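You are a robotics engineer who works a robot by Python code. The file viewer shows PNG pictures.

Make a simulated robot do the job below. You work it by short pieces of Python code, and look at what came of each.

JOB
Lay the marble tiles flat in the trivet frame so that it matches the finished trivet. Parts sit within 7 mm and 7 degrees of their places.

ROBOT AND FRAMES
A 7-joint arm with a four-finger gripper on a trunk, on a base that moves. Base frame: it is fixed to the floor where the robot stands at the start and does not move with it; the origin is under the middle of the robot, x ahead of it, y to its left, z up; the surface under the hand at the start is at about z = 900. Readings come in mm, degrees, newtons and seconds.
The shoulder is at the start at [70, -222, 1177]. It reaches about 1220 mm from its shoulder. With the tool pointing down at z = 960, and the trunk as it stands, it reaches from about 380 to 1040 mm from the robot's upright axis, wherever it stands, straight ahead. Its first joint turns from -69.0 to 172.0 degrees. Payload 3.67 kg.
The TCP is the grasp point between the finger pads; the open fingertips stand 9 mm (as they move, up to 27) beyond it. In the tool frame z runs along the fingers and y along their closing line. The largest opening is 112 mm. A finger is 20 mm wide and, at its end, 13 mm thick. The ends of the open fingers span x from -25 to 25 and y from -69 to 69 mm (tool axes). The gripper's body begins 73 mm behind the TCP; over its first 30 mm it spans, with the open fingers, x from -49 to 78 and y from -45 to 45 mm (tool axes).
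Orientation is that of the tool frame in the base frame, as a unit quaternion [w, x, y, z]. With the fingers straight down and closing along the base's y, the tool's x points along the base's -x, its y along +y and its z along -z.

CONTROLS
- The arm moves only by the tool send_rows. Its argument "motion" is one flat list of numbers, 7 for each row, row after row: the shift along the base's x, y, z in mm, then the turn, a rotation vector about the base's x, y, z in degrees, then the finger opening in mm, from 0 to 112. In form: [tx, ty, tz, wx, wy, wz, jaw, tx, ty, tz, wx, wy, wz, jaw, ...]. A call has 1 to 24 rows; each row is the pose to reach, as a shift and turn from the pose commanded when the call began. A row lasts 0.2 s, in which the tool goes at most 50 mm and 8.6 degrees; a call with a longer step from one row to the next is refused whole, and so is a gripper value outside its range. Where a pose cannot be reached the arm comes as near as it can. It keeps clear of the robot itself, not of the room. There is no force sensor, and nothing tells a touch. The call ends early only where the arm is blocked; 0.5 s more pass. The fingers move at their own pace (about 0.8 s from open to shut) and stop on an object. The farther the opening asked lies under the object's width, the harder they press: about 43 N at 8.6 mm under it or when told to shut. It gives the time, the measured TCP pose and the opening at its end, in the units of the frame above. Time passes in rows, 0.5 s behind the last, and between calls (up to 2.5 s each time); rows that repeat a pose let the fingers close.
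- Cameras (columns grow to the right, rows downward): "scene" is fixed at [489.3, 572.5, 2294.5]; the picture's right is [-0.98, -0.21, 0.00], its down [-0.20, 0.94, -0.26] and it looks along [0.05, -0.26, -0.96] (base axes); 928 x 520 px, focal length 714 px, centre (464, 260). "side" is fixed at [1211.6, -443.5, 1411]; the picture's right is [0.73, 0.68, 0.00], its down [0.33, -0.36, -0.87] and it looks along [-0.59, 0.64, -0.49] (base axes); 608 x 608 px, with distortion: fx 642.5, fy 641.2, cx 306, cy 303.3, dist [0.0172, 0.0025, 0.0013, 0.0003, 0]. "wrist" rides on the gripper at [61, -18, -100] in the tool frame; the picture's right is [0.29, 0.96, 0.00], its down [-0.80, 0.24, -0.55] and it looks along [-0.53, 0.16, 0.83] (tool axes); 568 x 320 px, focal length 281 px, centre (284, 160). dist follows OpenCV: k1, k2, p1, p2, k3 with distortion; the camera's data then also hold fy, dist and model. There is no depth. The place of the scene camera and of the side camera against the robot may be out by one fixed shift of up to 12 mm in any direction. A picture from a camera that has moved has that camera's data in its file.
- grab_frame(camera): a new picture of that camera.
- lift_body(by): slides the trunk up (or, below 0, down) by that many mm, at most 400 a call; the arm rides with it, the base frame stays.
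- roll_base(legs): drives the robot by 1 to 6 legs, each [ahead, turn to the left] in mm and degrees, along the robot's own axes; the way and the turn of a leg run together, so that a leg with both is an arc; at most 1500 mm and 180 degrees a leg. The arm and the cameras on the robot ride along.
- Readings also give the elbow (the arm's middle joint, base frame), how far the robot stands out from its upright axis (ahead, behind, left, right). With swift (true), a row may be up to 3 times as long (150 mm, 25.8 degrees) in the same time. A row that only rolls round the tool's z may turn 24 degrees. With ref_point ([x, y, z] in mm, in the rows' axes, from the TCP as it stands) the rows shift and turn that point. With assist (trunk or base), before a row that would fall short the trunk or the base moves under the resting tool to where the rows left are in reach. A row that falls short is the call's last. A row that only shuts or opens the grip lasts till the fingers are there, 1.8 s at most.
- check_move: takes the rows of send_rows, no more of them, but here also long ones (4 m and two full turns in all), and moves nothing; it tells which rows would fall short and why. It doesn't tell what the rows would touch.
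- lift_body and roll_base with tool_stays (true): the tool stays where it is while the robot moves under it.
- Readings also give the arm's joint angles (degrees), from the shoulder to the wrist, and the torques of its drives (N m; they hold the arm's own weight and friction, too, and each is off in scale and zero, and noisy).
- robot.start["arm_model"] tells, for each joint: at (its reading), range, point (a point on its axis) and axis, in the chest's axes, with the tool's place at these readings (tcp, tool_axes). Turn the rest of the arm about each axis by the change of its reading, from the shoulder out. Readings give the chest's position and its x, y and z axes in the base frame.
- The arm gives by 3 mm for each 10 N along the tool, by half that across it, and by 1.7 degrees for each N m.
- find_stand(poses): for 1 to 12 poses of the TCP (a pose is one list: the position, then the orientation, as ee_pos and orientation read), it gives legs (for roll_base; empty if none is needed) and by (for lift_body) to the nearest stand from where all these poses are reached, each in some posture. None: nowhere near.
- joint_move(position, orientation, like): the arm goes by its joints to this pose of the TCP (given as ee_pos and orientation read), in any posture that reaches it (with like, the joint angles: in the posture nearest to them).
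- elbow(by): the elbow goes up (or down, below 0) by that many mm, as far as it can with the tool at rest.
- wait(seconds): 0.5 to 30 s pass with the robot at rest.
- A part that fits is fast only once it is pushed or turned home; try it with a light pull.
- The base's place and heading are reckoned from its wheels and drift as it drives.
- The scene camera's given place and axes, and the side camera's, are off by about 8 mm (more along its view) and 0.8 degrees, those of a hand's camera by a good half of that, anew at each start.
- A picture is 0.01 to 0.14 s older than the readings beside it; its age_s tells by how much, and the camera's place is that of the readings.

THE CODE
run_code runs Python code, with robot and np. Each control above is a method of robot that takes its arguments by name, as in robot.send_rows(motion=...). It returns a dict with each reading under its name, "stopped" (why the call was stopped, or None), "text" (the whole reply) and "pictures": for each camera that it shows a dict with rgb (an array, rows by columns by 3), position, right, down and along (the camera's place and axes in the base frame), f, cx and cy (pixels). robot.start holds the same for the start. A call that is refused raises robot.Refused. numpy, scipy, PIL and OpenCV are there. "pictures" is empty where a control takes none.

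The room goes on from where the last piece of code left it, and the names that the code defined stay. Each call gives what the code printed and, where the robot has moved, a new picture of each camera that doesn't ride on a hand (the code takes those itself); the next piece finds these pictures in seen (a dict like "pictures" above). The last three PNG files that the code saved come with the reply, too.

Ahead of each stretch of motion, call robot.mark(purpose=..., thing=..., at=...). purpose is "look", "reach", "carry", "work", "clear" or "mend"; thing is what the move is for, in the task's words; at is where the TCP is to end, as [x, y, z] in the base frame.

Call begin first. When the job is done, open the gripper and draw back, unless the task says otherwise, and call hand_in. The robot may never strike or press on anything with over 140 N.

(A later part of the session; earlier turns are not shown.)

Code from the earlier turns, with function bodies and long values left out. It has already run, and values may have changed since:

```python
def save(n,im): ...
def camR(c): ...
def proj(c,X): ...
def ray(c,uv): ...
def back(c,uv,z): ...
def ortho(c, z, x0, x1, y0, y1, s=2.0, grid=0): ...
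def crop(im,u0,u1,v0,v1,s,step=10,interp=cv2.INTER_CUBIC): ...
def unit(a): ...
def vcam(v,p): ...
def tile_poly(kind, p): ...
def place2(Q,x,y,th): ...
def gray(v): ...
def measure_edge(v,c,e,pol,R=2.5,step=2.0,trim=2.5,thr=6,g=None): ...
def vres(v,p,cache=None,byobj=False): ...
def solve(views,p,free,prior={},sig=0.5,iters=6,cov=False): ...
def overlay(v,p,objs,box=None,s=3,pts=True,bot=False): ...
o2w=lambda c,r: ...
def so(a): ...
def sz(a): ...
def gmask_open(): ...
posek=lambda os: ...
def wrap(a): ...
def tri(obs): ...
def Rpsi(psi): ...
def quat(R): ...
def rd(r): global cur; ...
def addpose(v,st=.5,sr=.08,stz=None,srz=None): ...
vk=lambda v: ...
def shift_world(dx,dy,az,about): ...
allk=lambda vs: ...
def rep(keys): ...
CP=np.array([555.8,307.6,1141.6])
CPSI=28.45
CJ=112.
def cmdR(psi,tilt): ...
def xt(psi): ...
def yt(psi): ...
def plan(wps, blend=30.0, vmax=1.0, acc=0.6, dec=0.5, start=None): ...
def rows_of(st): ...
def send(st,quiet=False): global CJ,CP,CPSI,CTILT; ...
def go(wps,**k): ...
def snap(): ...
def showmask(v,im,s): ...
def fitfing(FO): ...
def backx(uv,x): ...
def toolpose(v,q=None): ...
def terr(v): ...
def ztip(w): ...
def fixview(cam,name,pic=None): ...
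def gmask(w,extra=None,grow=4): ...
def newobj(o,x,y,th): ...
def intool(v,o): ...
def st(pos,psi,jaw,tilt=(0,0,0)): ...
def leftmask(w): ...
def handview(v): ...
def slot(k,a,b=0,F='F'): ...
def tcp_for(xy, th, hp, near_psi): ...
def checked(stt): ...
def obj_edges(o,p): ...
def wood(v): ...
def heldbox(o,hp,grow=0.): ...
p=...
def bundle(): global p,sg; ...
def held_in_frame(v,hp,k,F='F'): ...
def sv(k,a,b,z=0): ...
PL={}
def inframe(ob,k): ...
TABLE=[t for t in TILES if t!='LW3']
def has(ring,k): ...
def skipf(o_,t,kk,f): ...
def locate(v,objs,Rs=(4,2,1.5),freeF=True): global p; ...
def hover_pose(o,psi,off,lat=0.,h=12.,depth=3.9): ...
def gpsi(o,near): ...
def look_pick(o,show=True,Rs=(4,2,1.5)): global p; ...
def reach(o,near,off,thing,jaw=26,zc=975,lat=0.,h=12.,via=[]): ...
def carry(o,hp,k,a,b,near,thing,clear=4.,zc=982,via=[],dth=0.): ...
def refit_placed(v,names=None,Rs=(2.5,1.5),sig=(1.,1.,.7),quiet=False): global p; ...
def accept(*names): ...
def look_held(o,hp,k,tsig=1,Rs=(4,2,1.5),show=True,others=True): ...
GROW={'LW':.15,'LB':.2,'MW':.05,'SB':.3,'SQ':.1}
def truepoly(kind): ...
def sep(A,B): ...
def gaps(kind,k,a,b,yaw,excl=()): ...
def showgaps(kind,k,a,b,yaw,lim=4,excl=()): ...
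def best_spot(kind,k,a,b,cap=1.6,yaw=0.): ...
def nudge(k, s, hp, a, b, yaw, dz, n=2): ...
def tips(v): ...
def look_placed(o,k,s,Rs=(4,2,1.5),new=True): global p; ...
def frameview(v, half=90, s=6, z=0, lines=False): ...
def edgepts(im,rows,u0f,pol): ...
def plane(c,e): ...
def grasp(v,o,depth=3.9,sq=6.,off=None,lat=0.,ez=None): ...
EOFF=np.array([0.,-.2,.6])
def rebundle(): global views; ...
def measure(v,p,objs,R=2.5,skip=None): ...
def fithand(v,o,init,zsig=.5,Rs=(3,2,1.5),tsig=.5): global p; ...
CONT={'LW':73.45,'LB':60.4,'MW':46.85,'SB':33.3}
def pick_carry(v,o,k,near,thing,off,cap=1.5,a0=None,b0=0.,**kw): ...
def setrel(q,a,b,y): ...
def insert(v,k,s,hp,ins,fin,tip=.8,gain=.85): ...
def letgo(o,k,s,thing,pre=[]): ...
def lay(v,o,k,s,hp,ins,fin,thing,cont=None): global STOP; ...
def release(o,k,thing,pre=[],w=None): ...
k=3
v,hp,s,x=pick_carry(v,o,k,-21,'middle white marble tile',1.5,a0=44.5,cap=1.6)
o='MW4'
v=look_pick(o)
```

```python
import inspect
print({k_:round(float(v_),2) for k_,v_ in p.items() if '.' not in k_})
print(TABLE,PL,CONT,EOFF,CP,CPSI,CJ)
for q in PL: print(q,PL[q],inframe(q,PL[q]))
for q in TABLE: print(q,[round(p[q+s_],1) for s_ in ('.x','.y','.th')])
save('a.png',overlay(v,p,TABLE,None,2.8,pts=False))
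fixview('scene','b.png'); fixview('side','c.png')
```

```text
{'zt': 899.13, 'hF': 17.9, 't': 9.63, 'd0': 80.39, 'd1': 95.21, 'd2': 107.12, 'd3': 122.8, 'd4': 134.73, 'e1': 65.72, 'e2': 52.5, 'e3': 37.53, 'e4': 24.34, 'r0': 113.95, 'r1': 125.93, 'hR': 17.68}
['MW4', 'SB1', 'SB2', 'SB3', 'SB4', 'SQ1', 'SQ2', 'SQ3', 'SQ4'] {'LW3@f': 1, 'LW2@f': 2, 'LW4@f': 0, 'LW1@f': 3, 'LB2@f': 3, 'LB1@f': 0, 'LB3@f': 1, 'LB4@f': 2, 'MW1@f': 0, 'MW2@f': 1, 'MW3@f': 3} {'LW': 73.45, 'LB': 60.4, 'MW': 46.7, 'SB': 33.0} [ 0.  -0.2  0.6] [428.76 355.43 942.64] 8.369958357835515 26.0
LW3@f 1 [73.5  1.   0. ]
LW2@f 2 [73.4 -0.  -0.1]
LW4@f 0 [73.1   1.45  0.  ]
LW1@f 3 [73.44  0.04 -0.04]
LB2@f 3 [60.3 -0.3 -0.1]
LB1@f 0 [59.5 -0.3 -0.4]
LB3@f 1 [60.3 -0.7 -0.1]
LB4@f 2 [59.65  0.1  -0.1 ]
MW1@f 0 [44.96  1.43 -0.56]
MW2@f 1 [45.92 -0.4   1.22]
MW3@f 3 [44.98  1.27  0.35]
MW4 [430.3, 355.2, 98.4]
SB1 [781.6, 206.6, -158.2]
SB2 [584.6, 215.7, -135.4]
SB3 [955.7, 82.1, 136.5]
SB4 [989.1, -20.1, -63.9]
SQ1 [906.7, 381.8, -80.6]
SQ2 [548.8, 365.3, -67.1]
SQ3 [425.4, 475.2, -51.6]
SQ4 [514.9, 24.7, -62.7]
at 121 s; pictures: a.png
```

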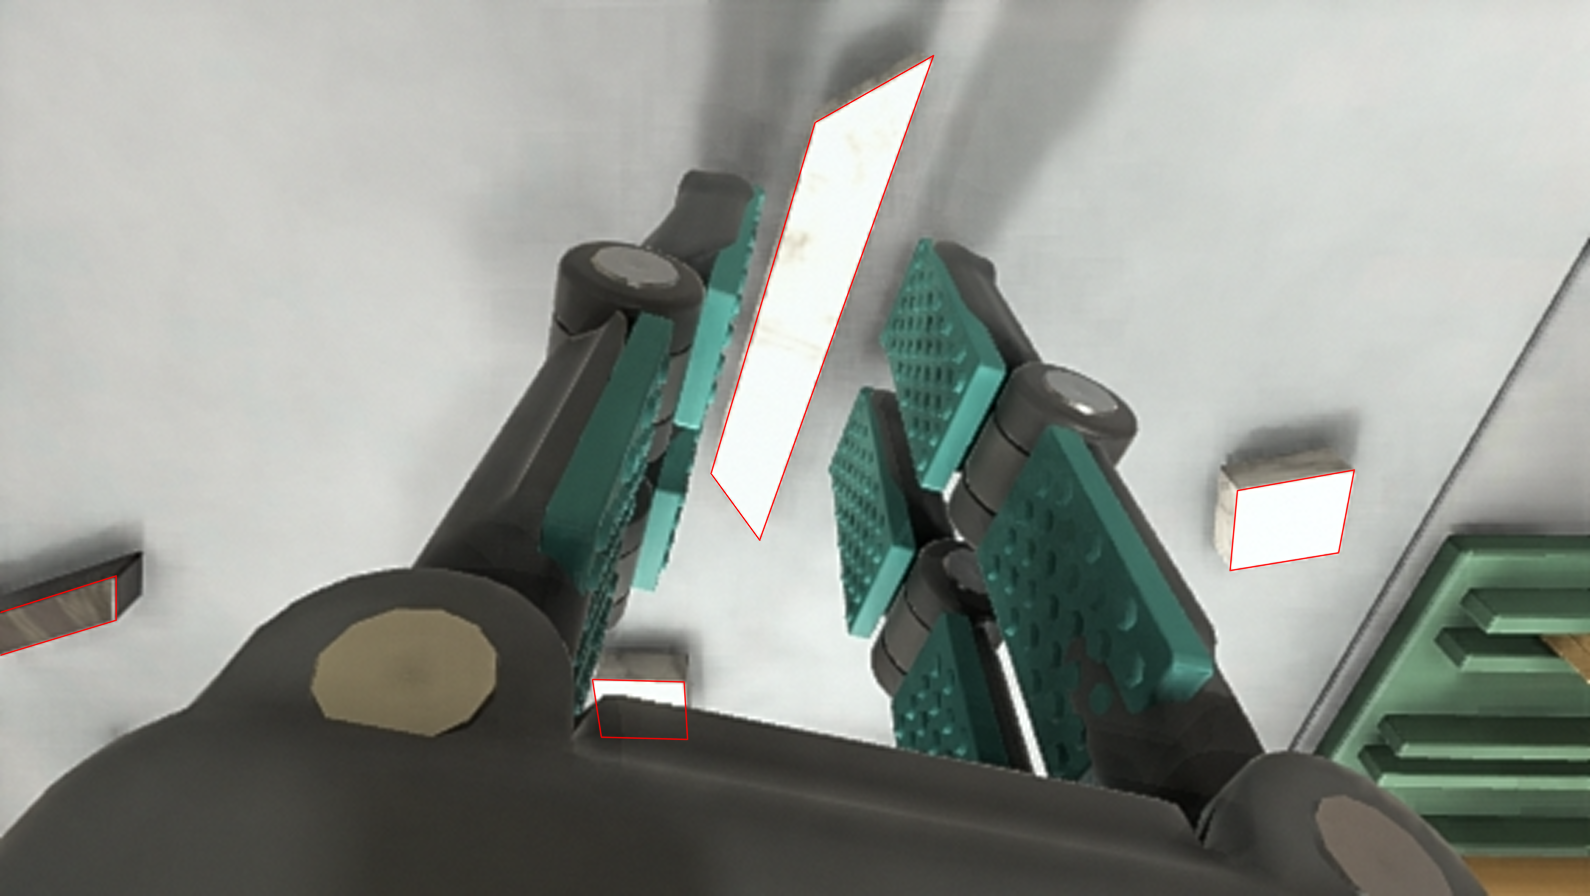

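```python
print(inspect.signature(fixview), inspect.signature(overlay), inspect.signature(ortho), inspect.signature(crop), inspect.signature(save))
from PIL import Image
g=robot.grab_frame(camera='scene')['pictures']['scene']['rgb']; Image.fromarray(g).resize((1856,1040),Image.BICUBIC).save('b.png')
g=robot.grab_frame(camera='side')['pictures']['side']['rgb']; Image.fromarray(g).resize((1216,1216),Image.BICUBIC).save('c.png')
x=best_spot('MW',2,45,0,cap=1.6); print(x, GROW, {k_:p[k_] for k_ in p if k_[:2] in('MW','SB','SQ') and k_[2]=='.'})
```

```text
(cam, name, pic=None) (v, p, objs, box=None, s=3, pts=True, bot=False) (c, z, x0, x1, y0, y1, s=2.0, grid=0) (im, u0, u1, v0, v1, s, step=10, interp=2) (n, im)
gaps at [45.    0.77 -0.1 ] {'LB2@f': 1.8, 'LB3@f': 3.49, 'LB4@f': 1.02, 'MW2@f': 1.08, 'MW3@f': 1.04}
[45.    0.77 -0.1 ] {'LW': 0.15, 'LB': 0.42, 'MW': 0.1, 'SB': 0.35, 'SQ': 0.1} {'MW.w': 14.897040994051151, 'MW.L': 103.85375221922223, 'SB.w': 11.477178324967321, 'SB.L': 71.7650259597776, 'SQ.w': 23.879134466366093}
at 121 s; pictures: b.png, c.png
```

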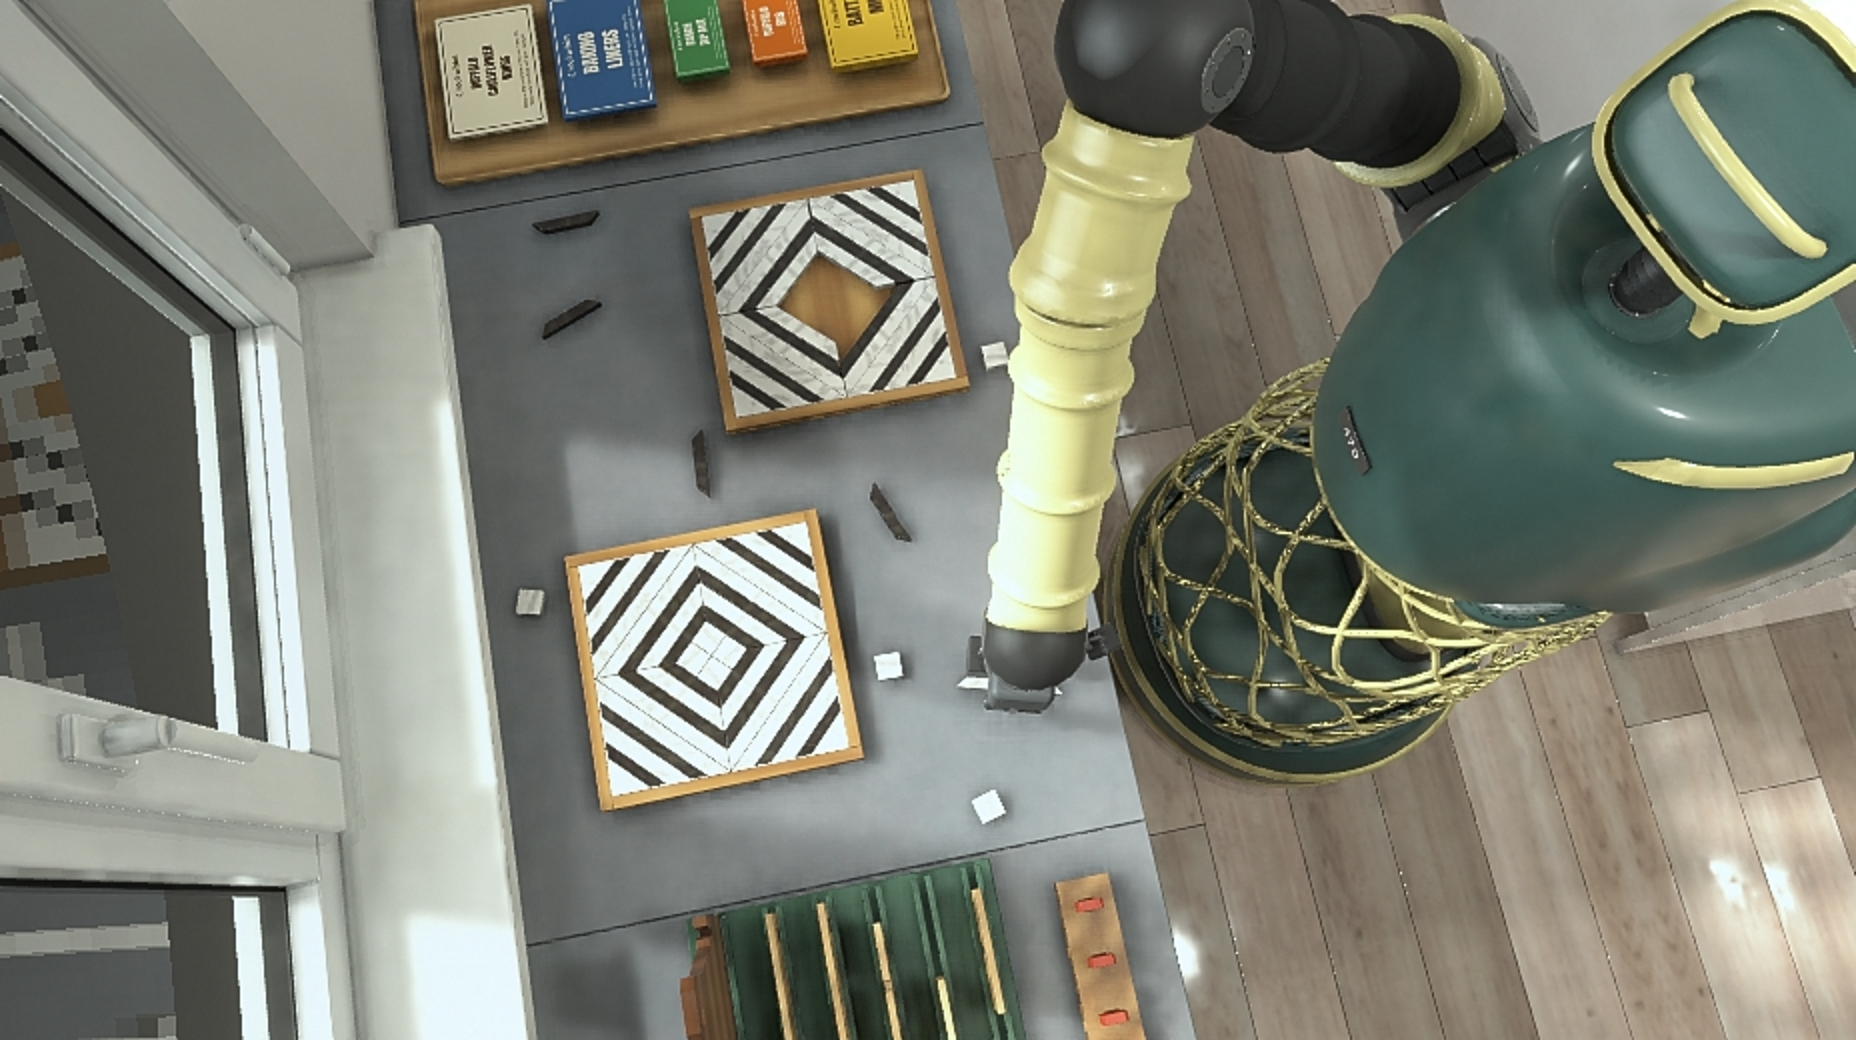

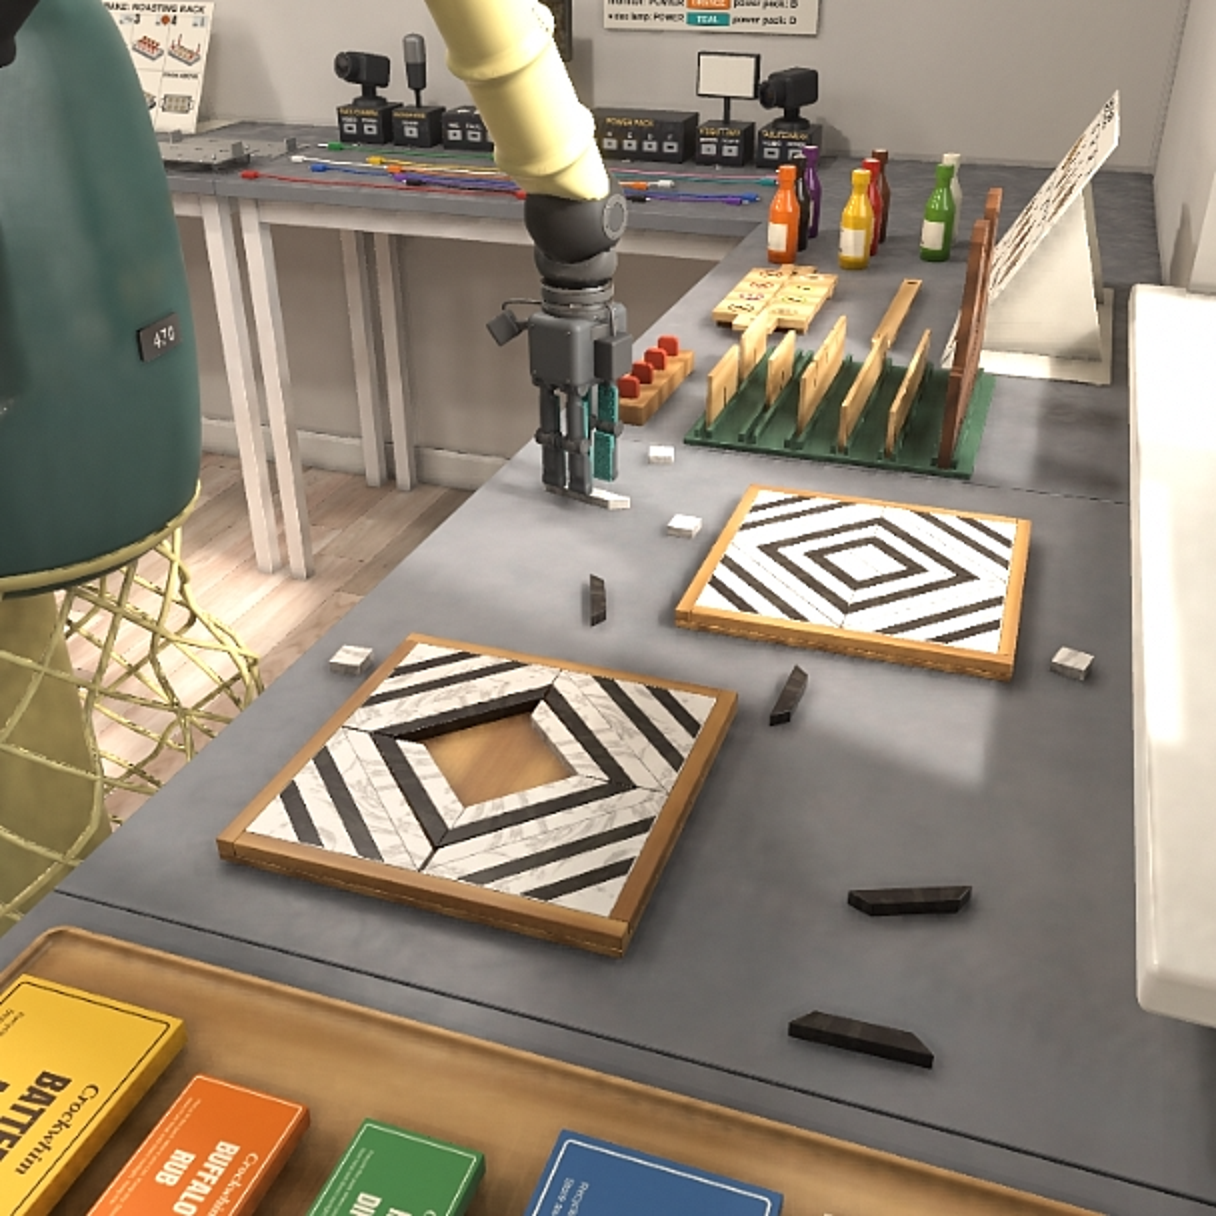

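```python
k=2; v,hp,s,x=pick_carry(v,o,k,69,'middle white marble tile',1.5,a0=45,cap=1.6)
save('c.png',frameview(v,lines=True))
```

```text
gaps at [45.    0.77 -0.1 ] {'LB2@f': 1.8, 'LB3@f': 3.49, 'LB4@f': 1.02, 'MW2@f': 1.08, 'MW3@f': 1.04}
t 122.5 rows 4 cmd [428.66 354.37 930.18] 8.46 read-cmd [-0.06  1.23 -0.18] [ 0.12 -0.11 -0.08] jaw 15.1 q [138.6, -5.9, 38.6, 117.8, -41.8, -31.9, 91.0] chest 1177.6
t 125.6 rows 13 cmd [655.95  17.98 951.84] 68.96 read-cmd [-0.55 -1.28  1.06] [ 0.06 -0.09 -0.3 ] jaw 15.1 q [144.1, 43.9, 20.5, 126.0, -70.4, -51.0, 11.5] chest 1175.2
in hand x,y,th,ztop,roll,pitch [  1.99  -0.24  89.93 -22.31  -0.01  -0.06] rms 0.35 [94 23  0  6]
dF [-0.03  0.13 -0.01] nF 568 rms 0.22 terr [-1.24 -1.3   0.72] [ 0.1  -0.15 -0.08]
HELD a,b,yaw,top,lean a,lean b [45.47  1.68 -0.15 13.22  0.11  0.21] tips over frame 9.16
   LW3@f k 1 was [73.5  1.   0. ] seen [73.34  1.29  0.14] n [47  0 37  9] rms 0.23
   LW2@f k 2 was [73.4 -0.  -0.1] seen [73.23 -0.    0.  ] n [55  0 43  0] rms 0.47
   LW4@f k 0 was [73.1   1.45  0.  ] seen [73.28  1.33  0.09] n [88  9 82  0] rms 0.28
   MW1@f k 0 was [44.96  1.43 -0.56] seen [45.15  0.81 -0.34] n [74 12 67  0] rms 0.28
   MW2@f k 1 was [45.92 -0.4   1.22] seen [45.87 -0.08  0.98] n [23  0 19 12] rms 0.17
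   MW3@f k 3 was [44.98  1.27  0.35] seen [45.39  1.52  0.27] n [19  0 66 21] rms 0.27
gaps at [45.47  1.68 -0.15] {'LB2@f': 0.89, 'LB4@f': 0.51, 'MW2@f': 2.03, 'MW3@f': 0.75}
at 126 s; pictures: scene, side, a.png, b.png, c.png
```

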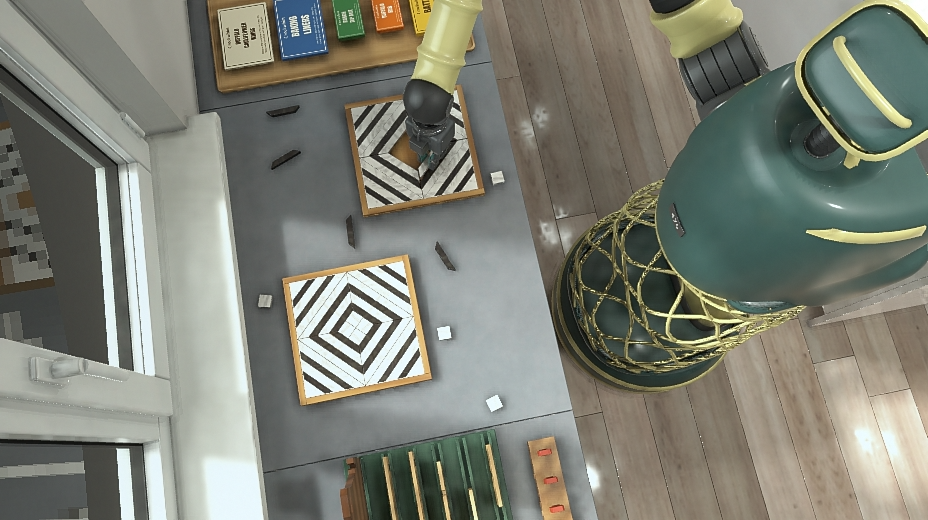

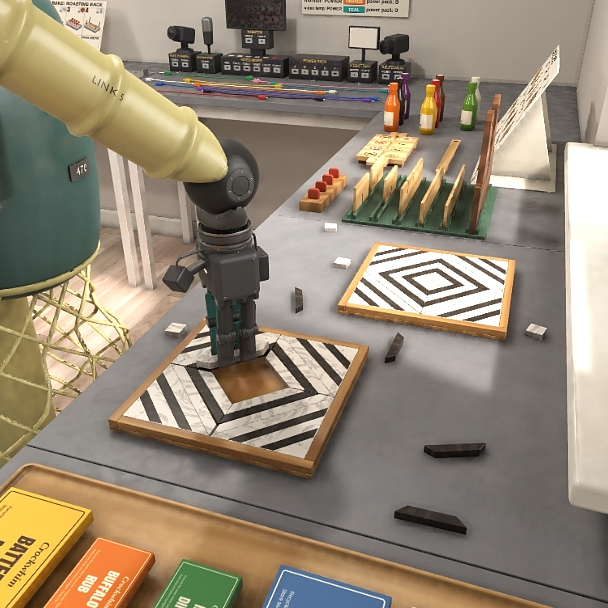

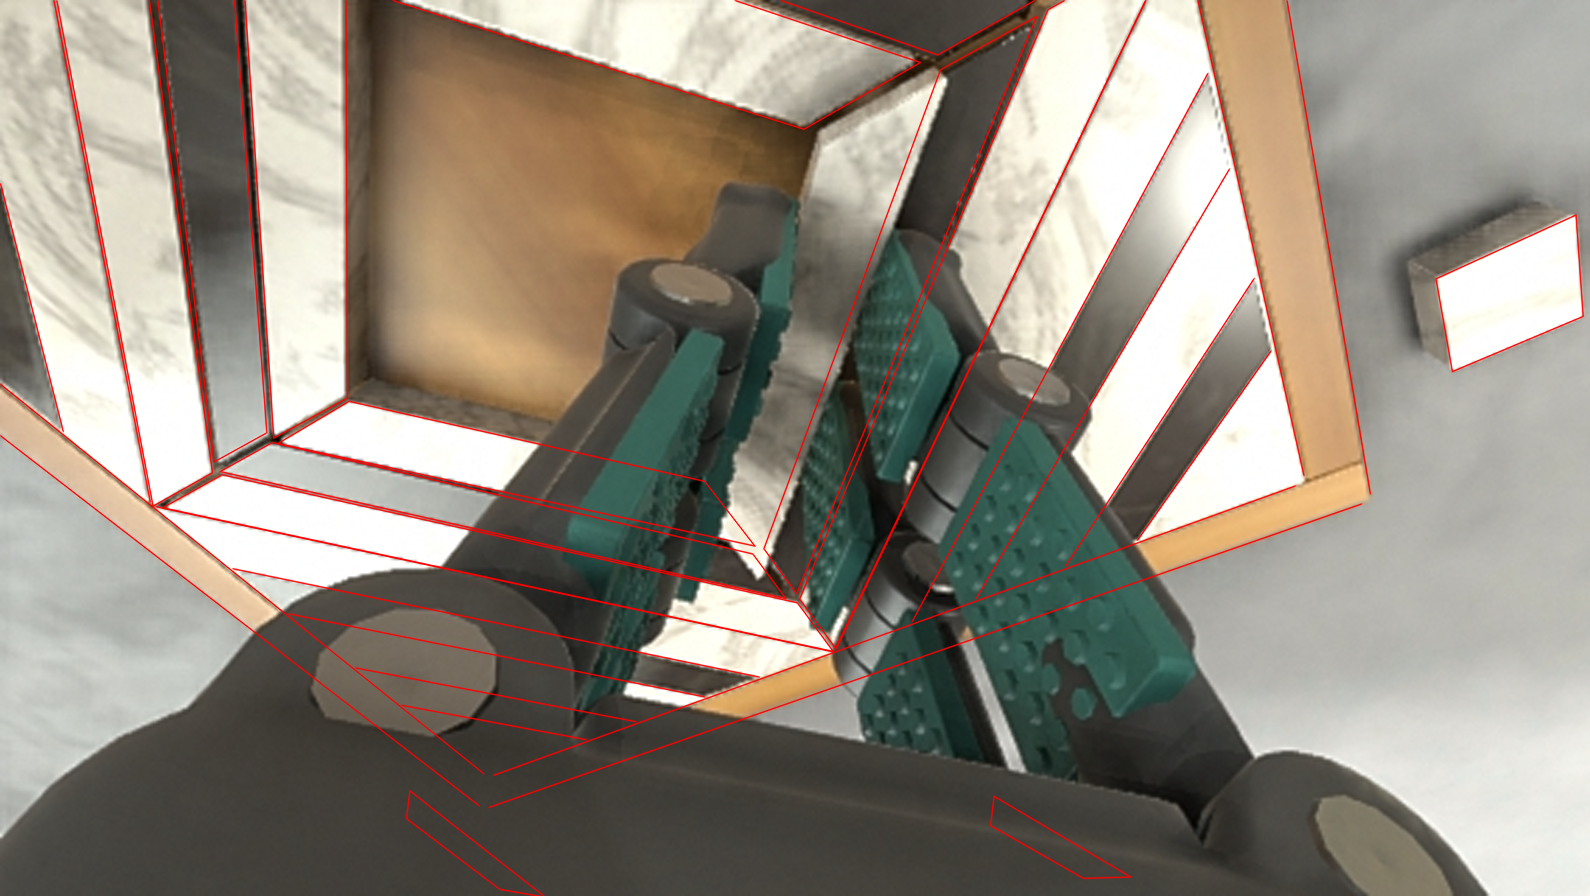

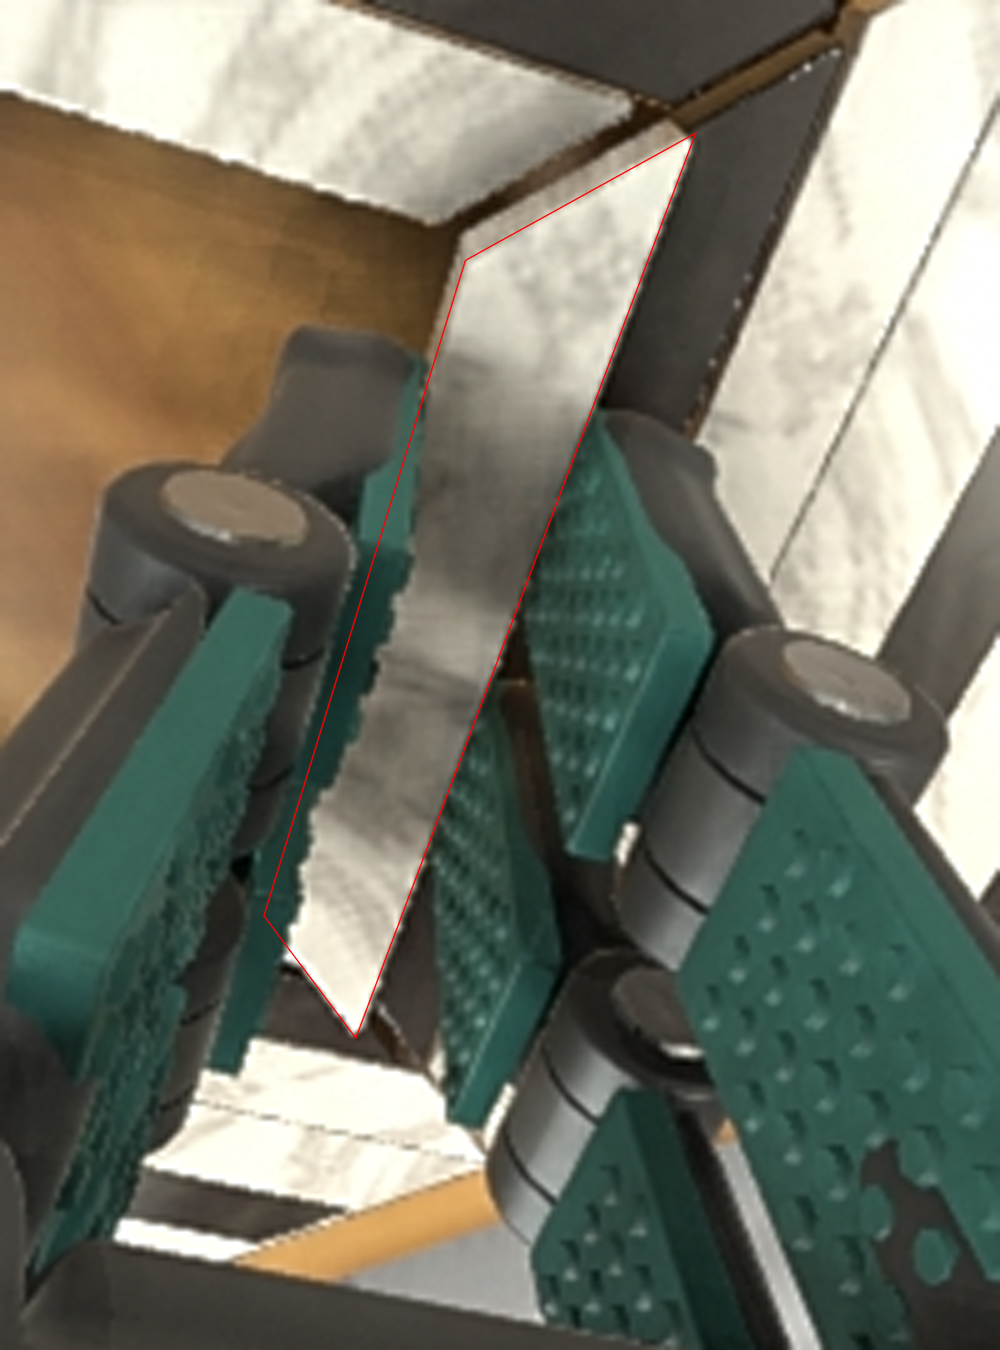

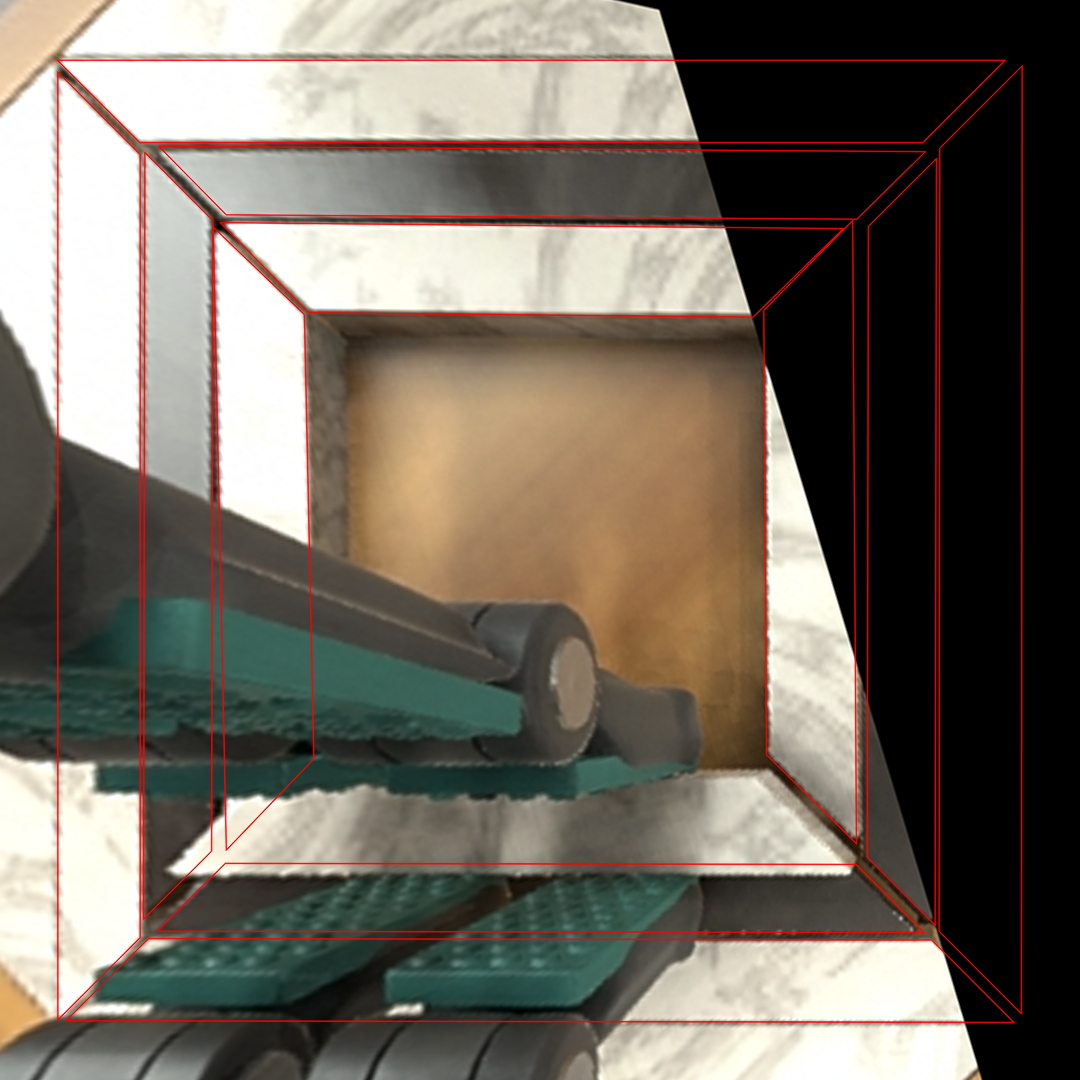

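```python
setrel('MW1@f',45.1,1.1,-.4); setrel('MW2@f',45.9,-.2,1.05); setrel('MW3@f',45.3,1.45,.3)
x=best_spot('MW',2,45,1,cap=1.6)
send(nudge(k,s,hp,*(s[:3]+.85*(x-s[:3])),-2.6,n=1))
v,hp,s=look_held(o,hp,k); showgaps(o[:2],k,*s[:3])
```

```text
gaps at [44.91  1.01 -0.1 ] {'LB2@f': 1.56, 'LB3@f': 3.74, 'LB4@f': 1.11, 'MW2@f': 1.15, 'MW3@f': 1.15}
t 126.2 rows 1 cmd [656.6   18.35 949.24] 68.99 read-cmd [ 0.6  -0.65 -0.64] [ 0.06 -0.09 -0.34] jaw 15.1 q [143.7, 43.7, 20.5, 125.8, -70.4, -50.8, 11.5] chest 1175.2
in hand x,y,th,ztop,roll,pitch [  2.07  -0.24  89.94 -22.35  -0.01  -0.01] rms 0.33 [94 23  0  6]
dF [ 0.08  0.14 -0.02] nF 571 rms 0.24 terr [-1.12 -0.5   0.75] [ 0.07 -0.1  -0.13]
HELD a,b,yaw,top,lean a,lean b [45.18  0.28 -0.16 10.61  0.07  0.11] tips over frame 6.59
   LW3@f k 1 was [73.5  1.   0. ] seen [73.38  1.17  0.25] n [49  0 39  9] rms 0.33
   LW2@f k 2 was [73.4 -0.  -0.1] seen [73.18  0.   -0.05] n [56  0 44  0] rms 0.48
   LW4@f k 0 was [73.1   1.45  0.  ] seen [73.29  1.22  0.11] n [89  9 82  0] rms 0.32
   MW1@f k 0 was [45.1  1.1 -0.4] seen [45.18  0.65 -0.26] n [74 12 67  0] rms 0.32
   MW2@f k 1 was [45.9  -0.2   1.05] seen [45.91  0.04  0.83] n [24  0 19 12] rms 0.19
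   MW3@f k 3 was [45.3   1.45  0.3 ] seen [45.42  1.57  0.26] n [22  0 63 22] rms 0.2
gaps at [45.18  0.28 -0.16] {'LB2@f': 2.3, 'LB3@f': 3.0, 'LB4@f': 0.78, 'MW2@f': 0.78, 'MW3@f': 1.88}
at 126 s; pictures: scene, side, a.png, b.png
```

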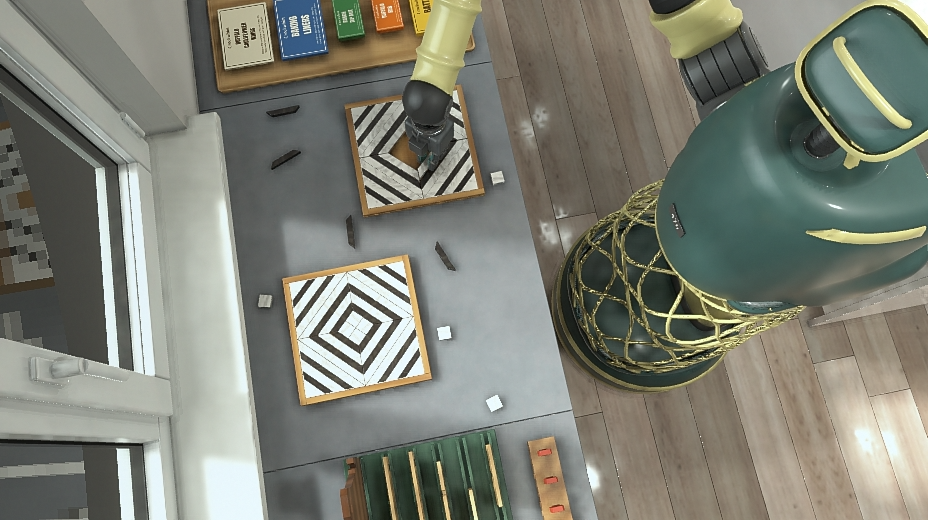

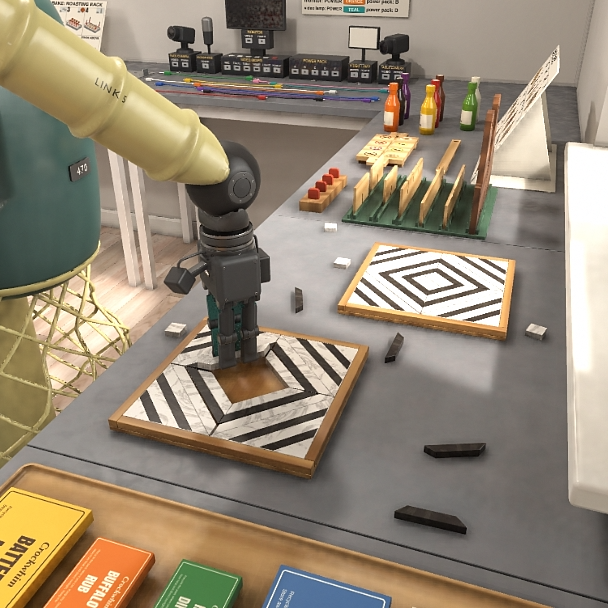

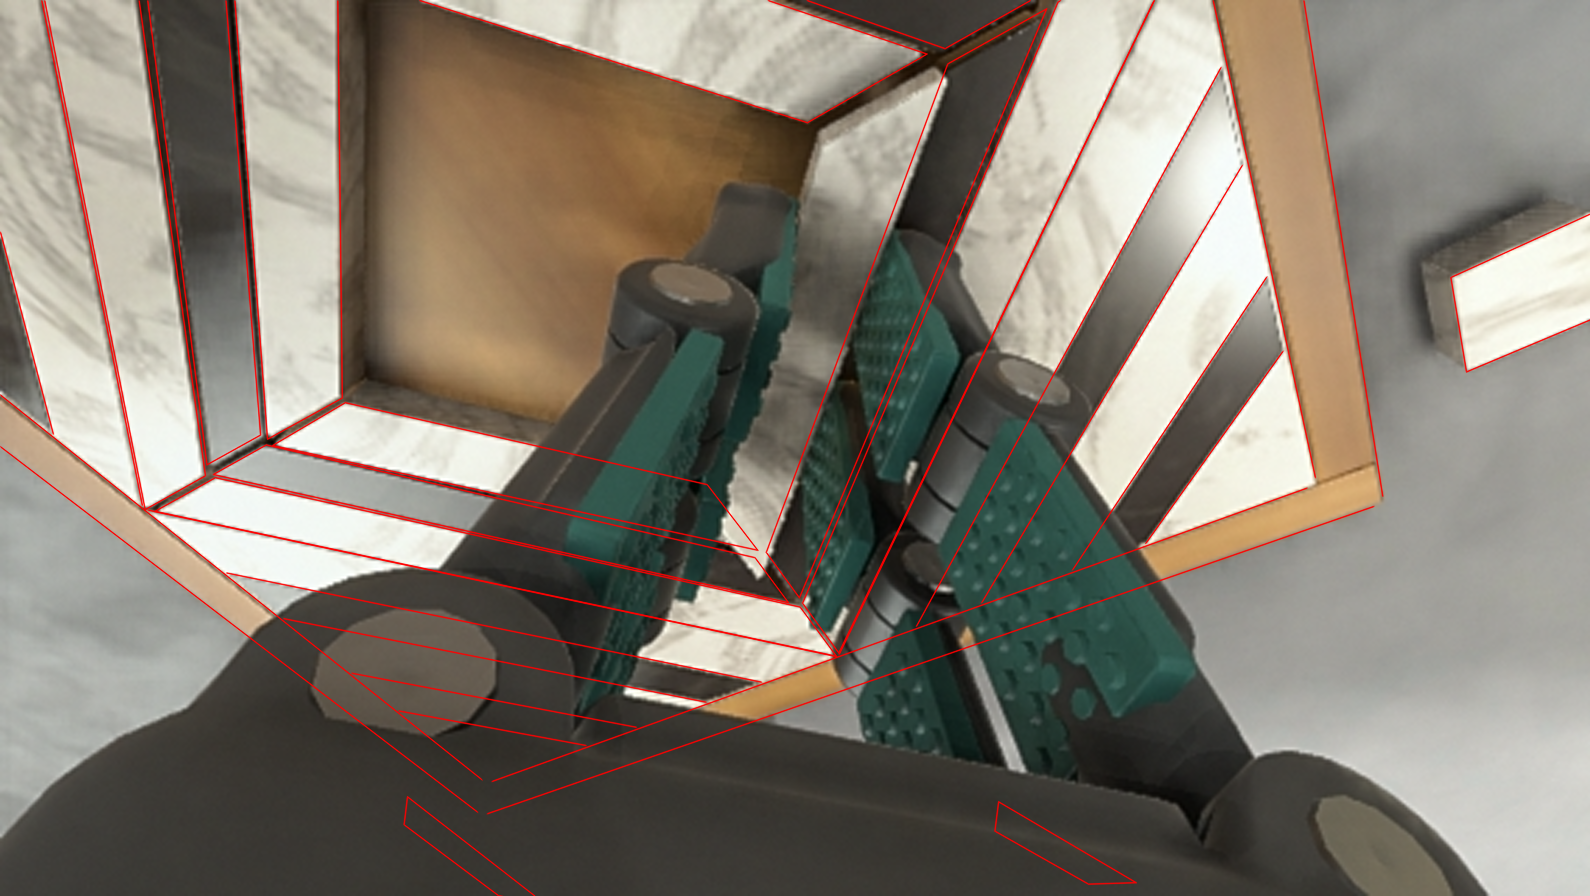

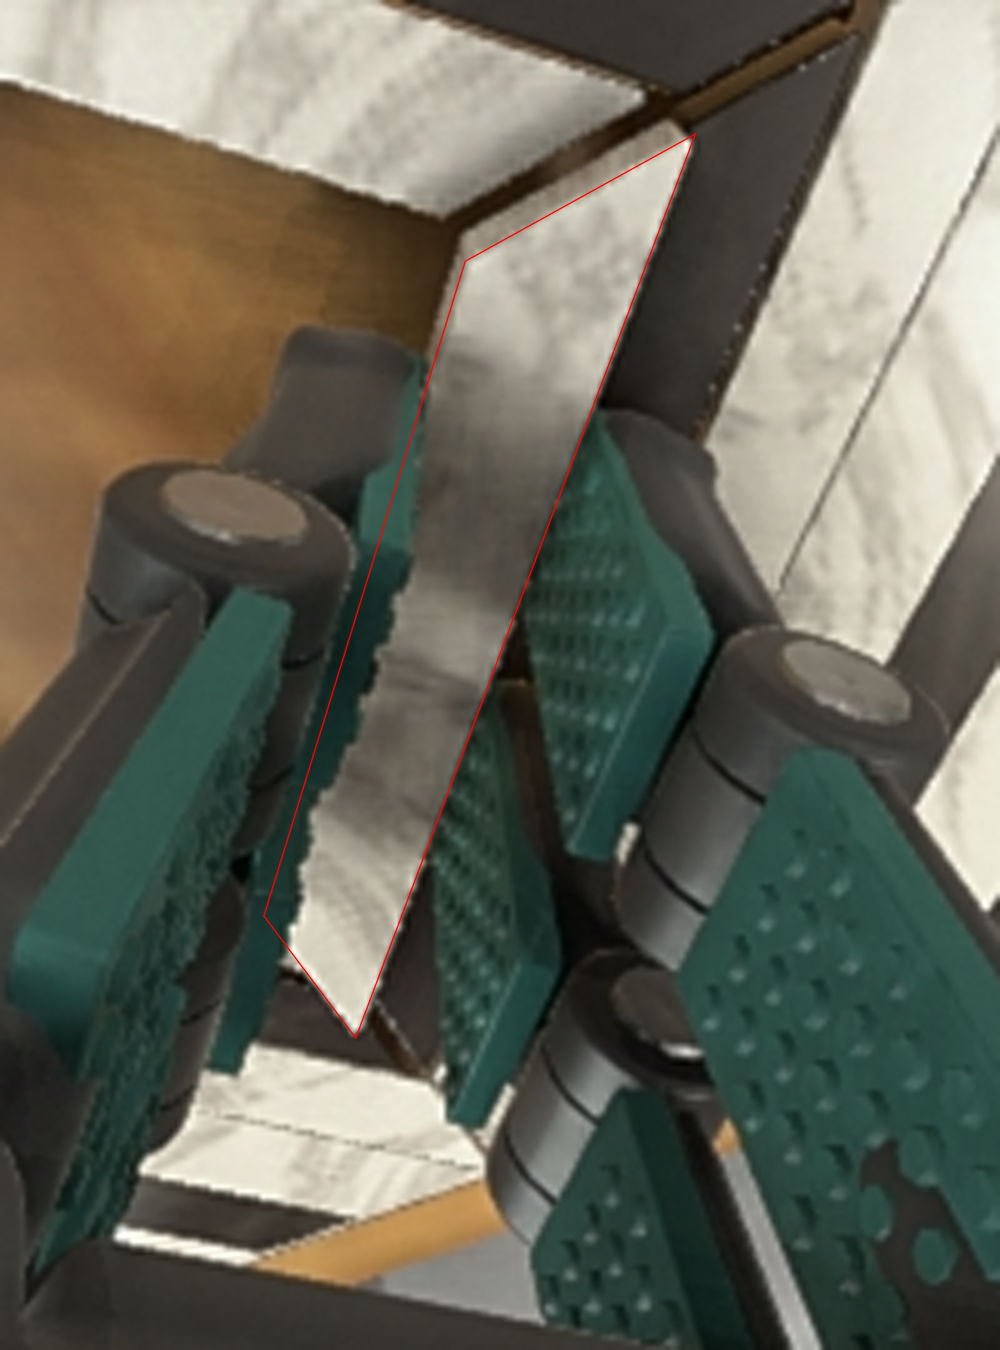

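```python
v=lay(v,o,k,s,hp,ins=(45.0,.55,-.16),fin=(47.1,.55,0),thing='middle white marble tile')
save('c.png',frameview(v,half=65,s=8,lines=True))
```

```text
t 127.0 rows 3 cmd [654.72  18.78 943.45] 69.15 read-cmd [ 1.48 -0.68  2.55] [ 0.07 -0.09 -0.18] jaw 15.1 q [143.3, 43.5, 20.2, 126.0, -70.9, -50.1, 11.9] chest 1175.3
in hand x,y,th,ztop,roll,pitch [  1.99  -0.24  89.91 -22.38  -0.01  -0.13] rms 0.31 [94 23  3  5]
dF [ 0.16  0.17 -0.01] nF 539 rms 0.24 terr [-0.41 -0.88  1.72] [ 0.   -0.1  -0.27]
HELD a,b,yaw,top,lean a,lean b [46.29  0.75 -0.16  5.76  0.11  0.17] tips over frame 1.77
t 128.4 rows 3 cmd [654.72  18.78 955.45] 69.15 read-cmd [ 0.08  1.62 -0.25] [ 0.16 -0.03 -0.18] jaw 28.0 q [144.3, 43.6, 20.5, 125.9, -69.6, -51.0, 11.1] chest 1175.2
dF [-0.06  0.1  -0.01] nF 594 rms 0.24 terr [-1.24  0.35  0.65] [ 0.16 -0.04 -0.24]
   MW4@f k 2 was [46.29  0.75 -0.16] seen [45.39  0.49 -0.37] n [87 21 28 12] rms 0.45
   LW3@f k 1 was [73.5  1.   0. ] seen [73.51  0.95  0.22] n [53  8 44  9] rms 0.35
   LW2@f k 2 was [73.4 -0.  -0.1] seen [73.38  0.22  0.12] n [50  0 58  8] rms 0.31
   LW4@f k 0 was [73.1   1.45  0.  ] seen [73.26  1.2   0.1 ] n [85  9 78  0] rms 0.3
   MW1@f k 0 was [45.1  1.1 -0.4] seen [45.2   0.66 -0.24] n [71 12 63  0] rms 0.22
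   MW2@f k 1 was [45.9  -0.2   1.05] seen [45.88 -0.1   1.  ] n [30 11 15 12] rms 0.21
   MW3@f k 3 was [45.3   1.45  0.3 ] seen [45.42  1.46  0.25] n [15  0 55 21] rms 0.22
gaps at [45.39  0.49 -0.37] {'LB2@f': 2.11, 'LB3@f': 3.18, 'LB4@f': 0.38, 'MW2@f': 0.92, 'MW3@f': 1.96}
at 128 s; pictures: scene, side, a.png, b.png, c.png
```

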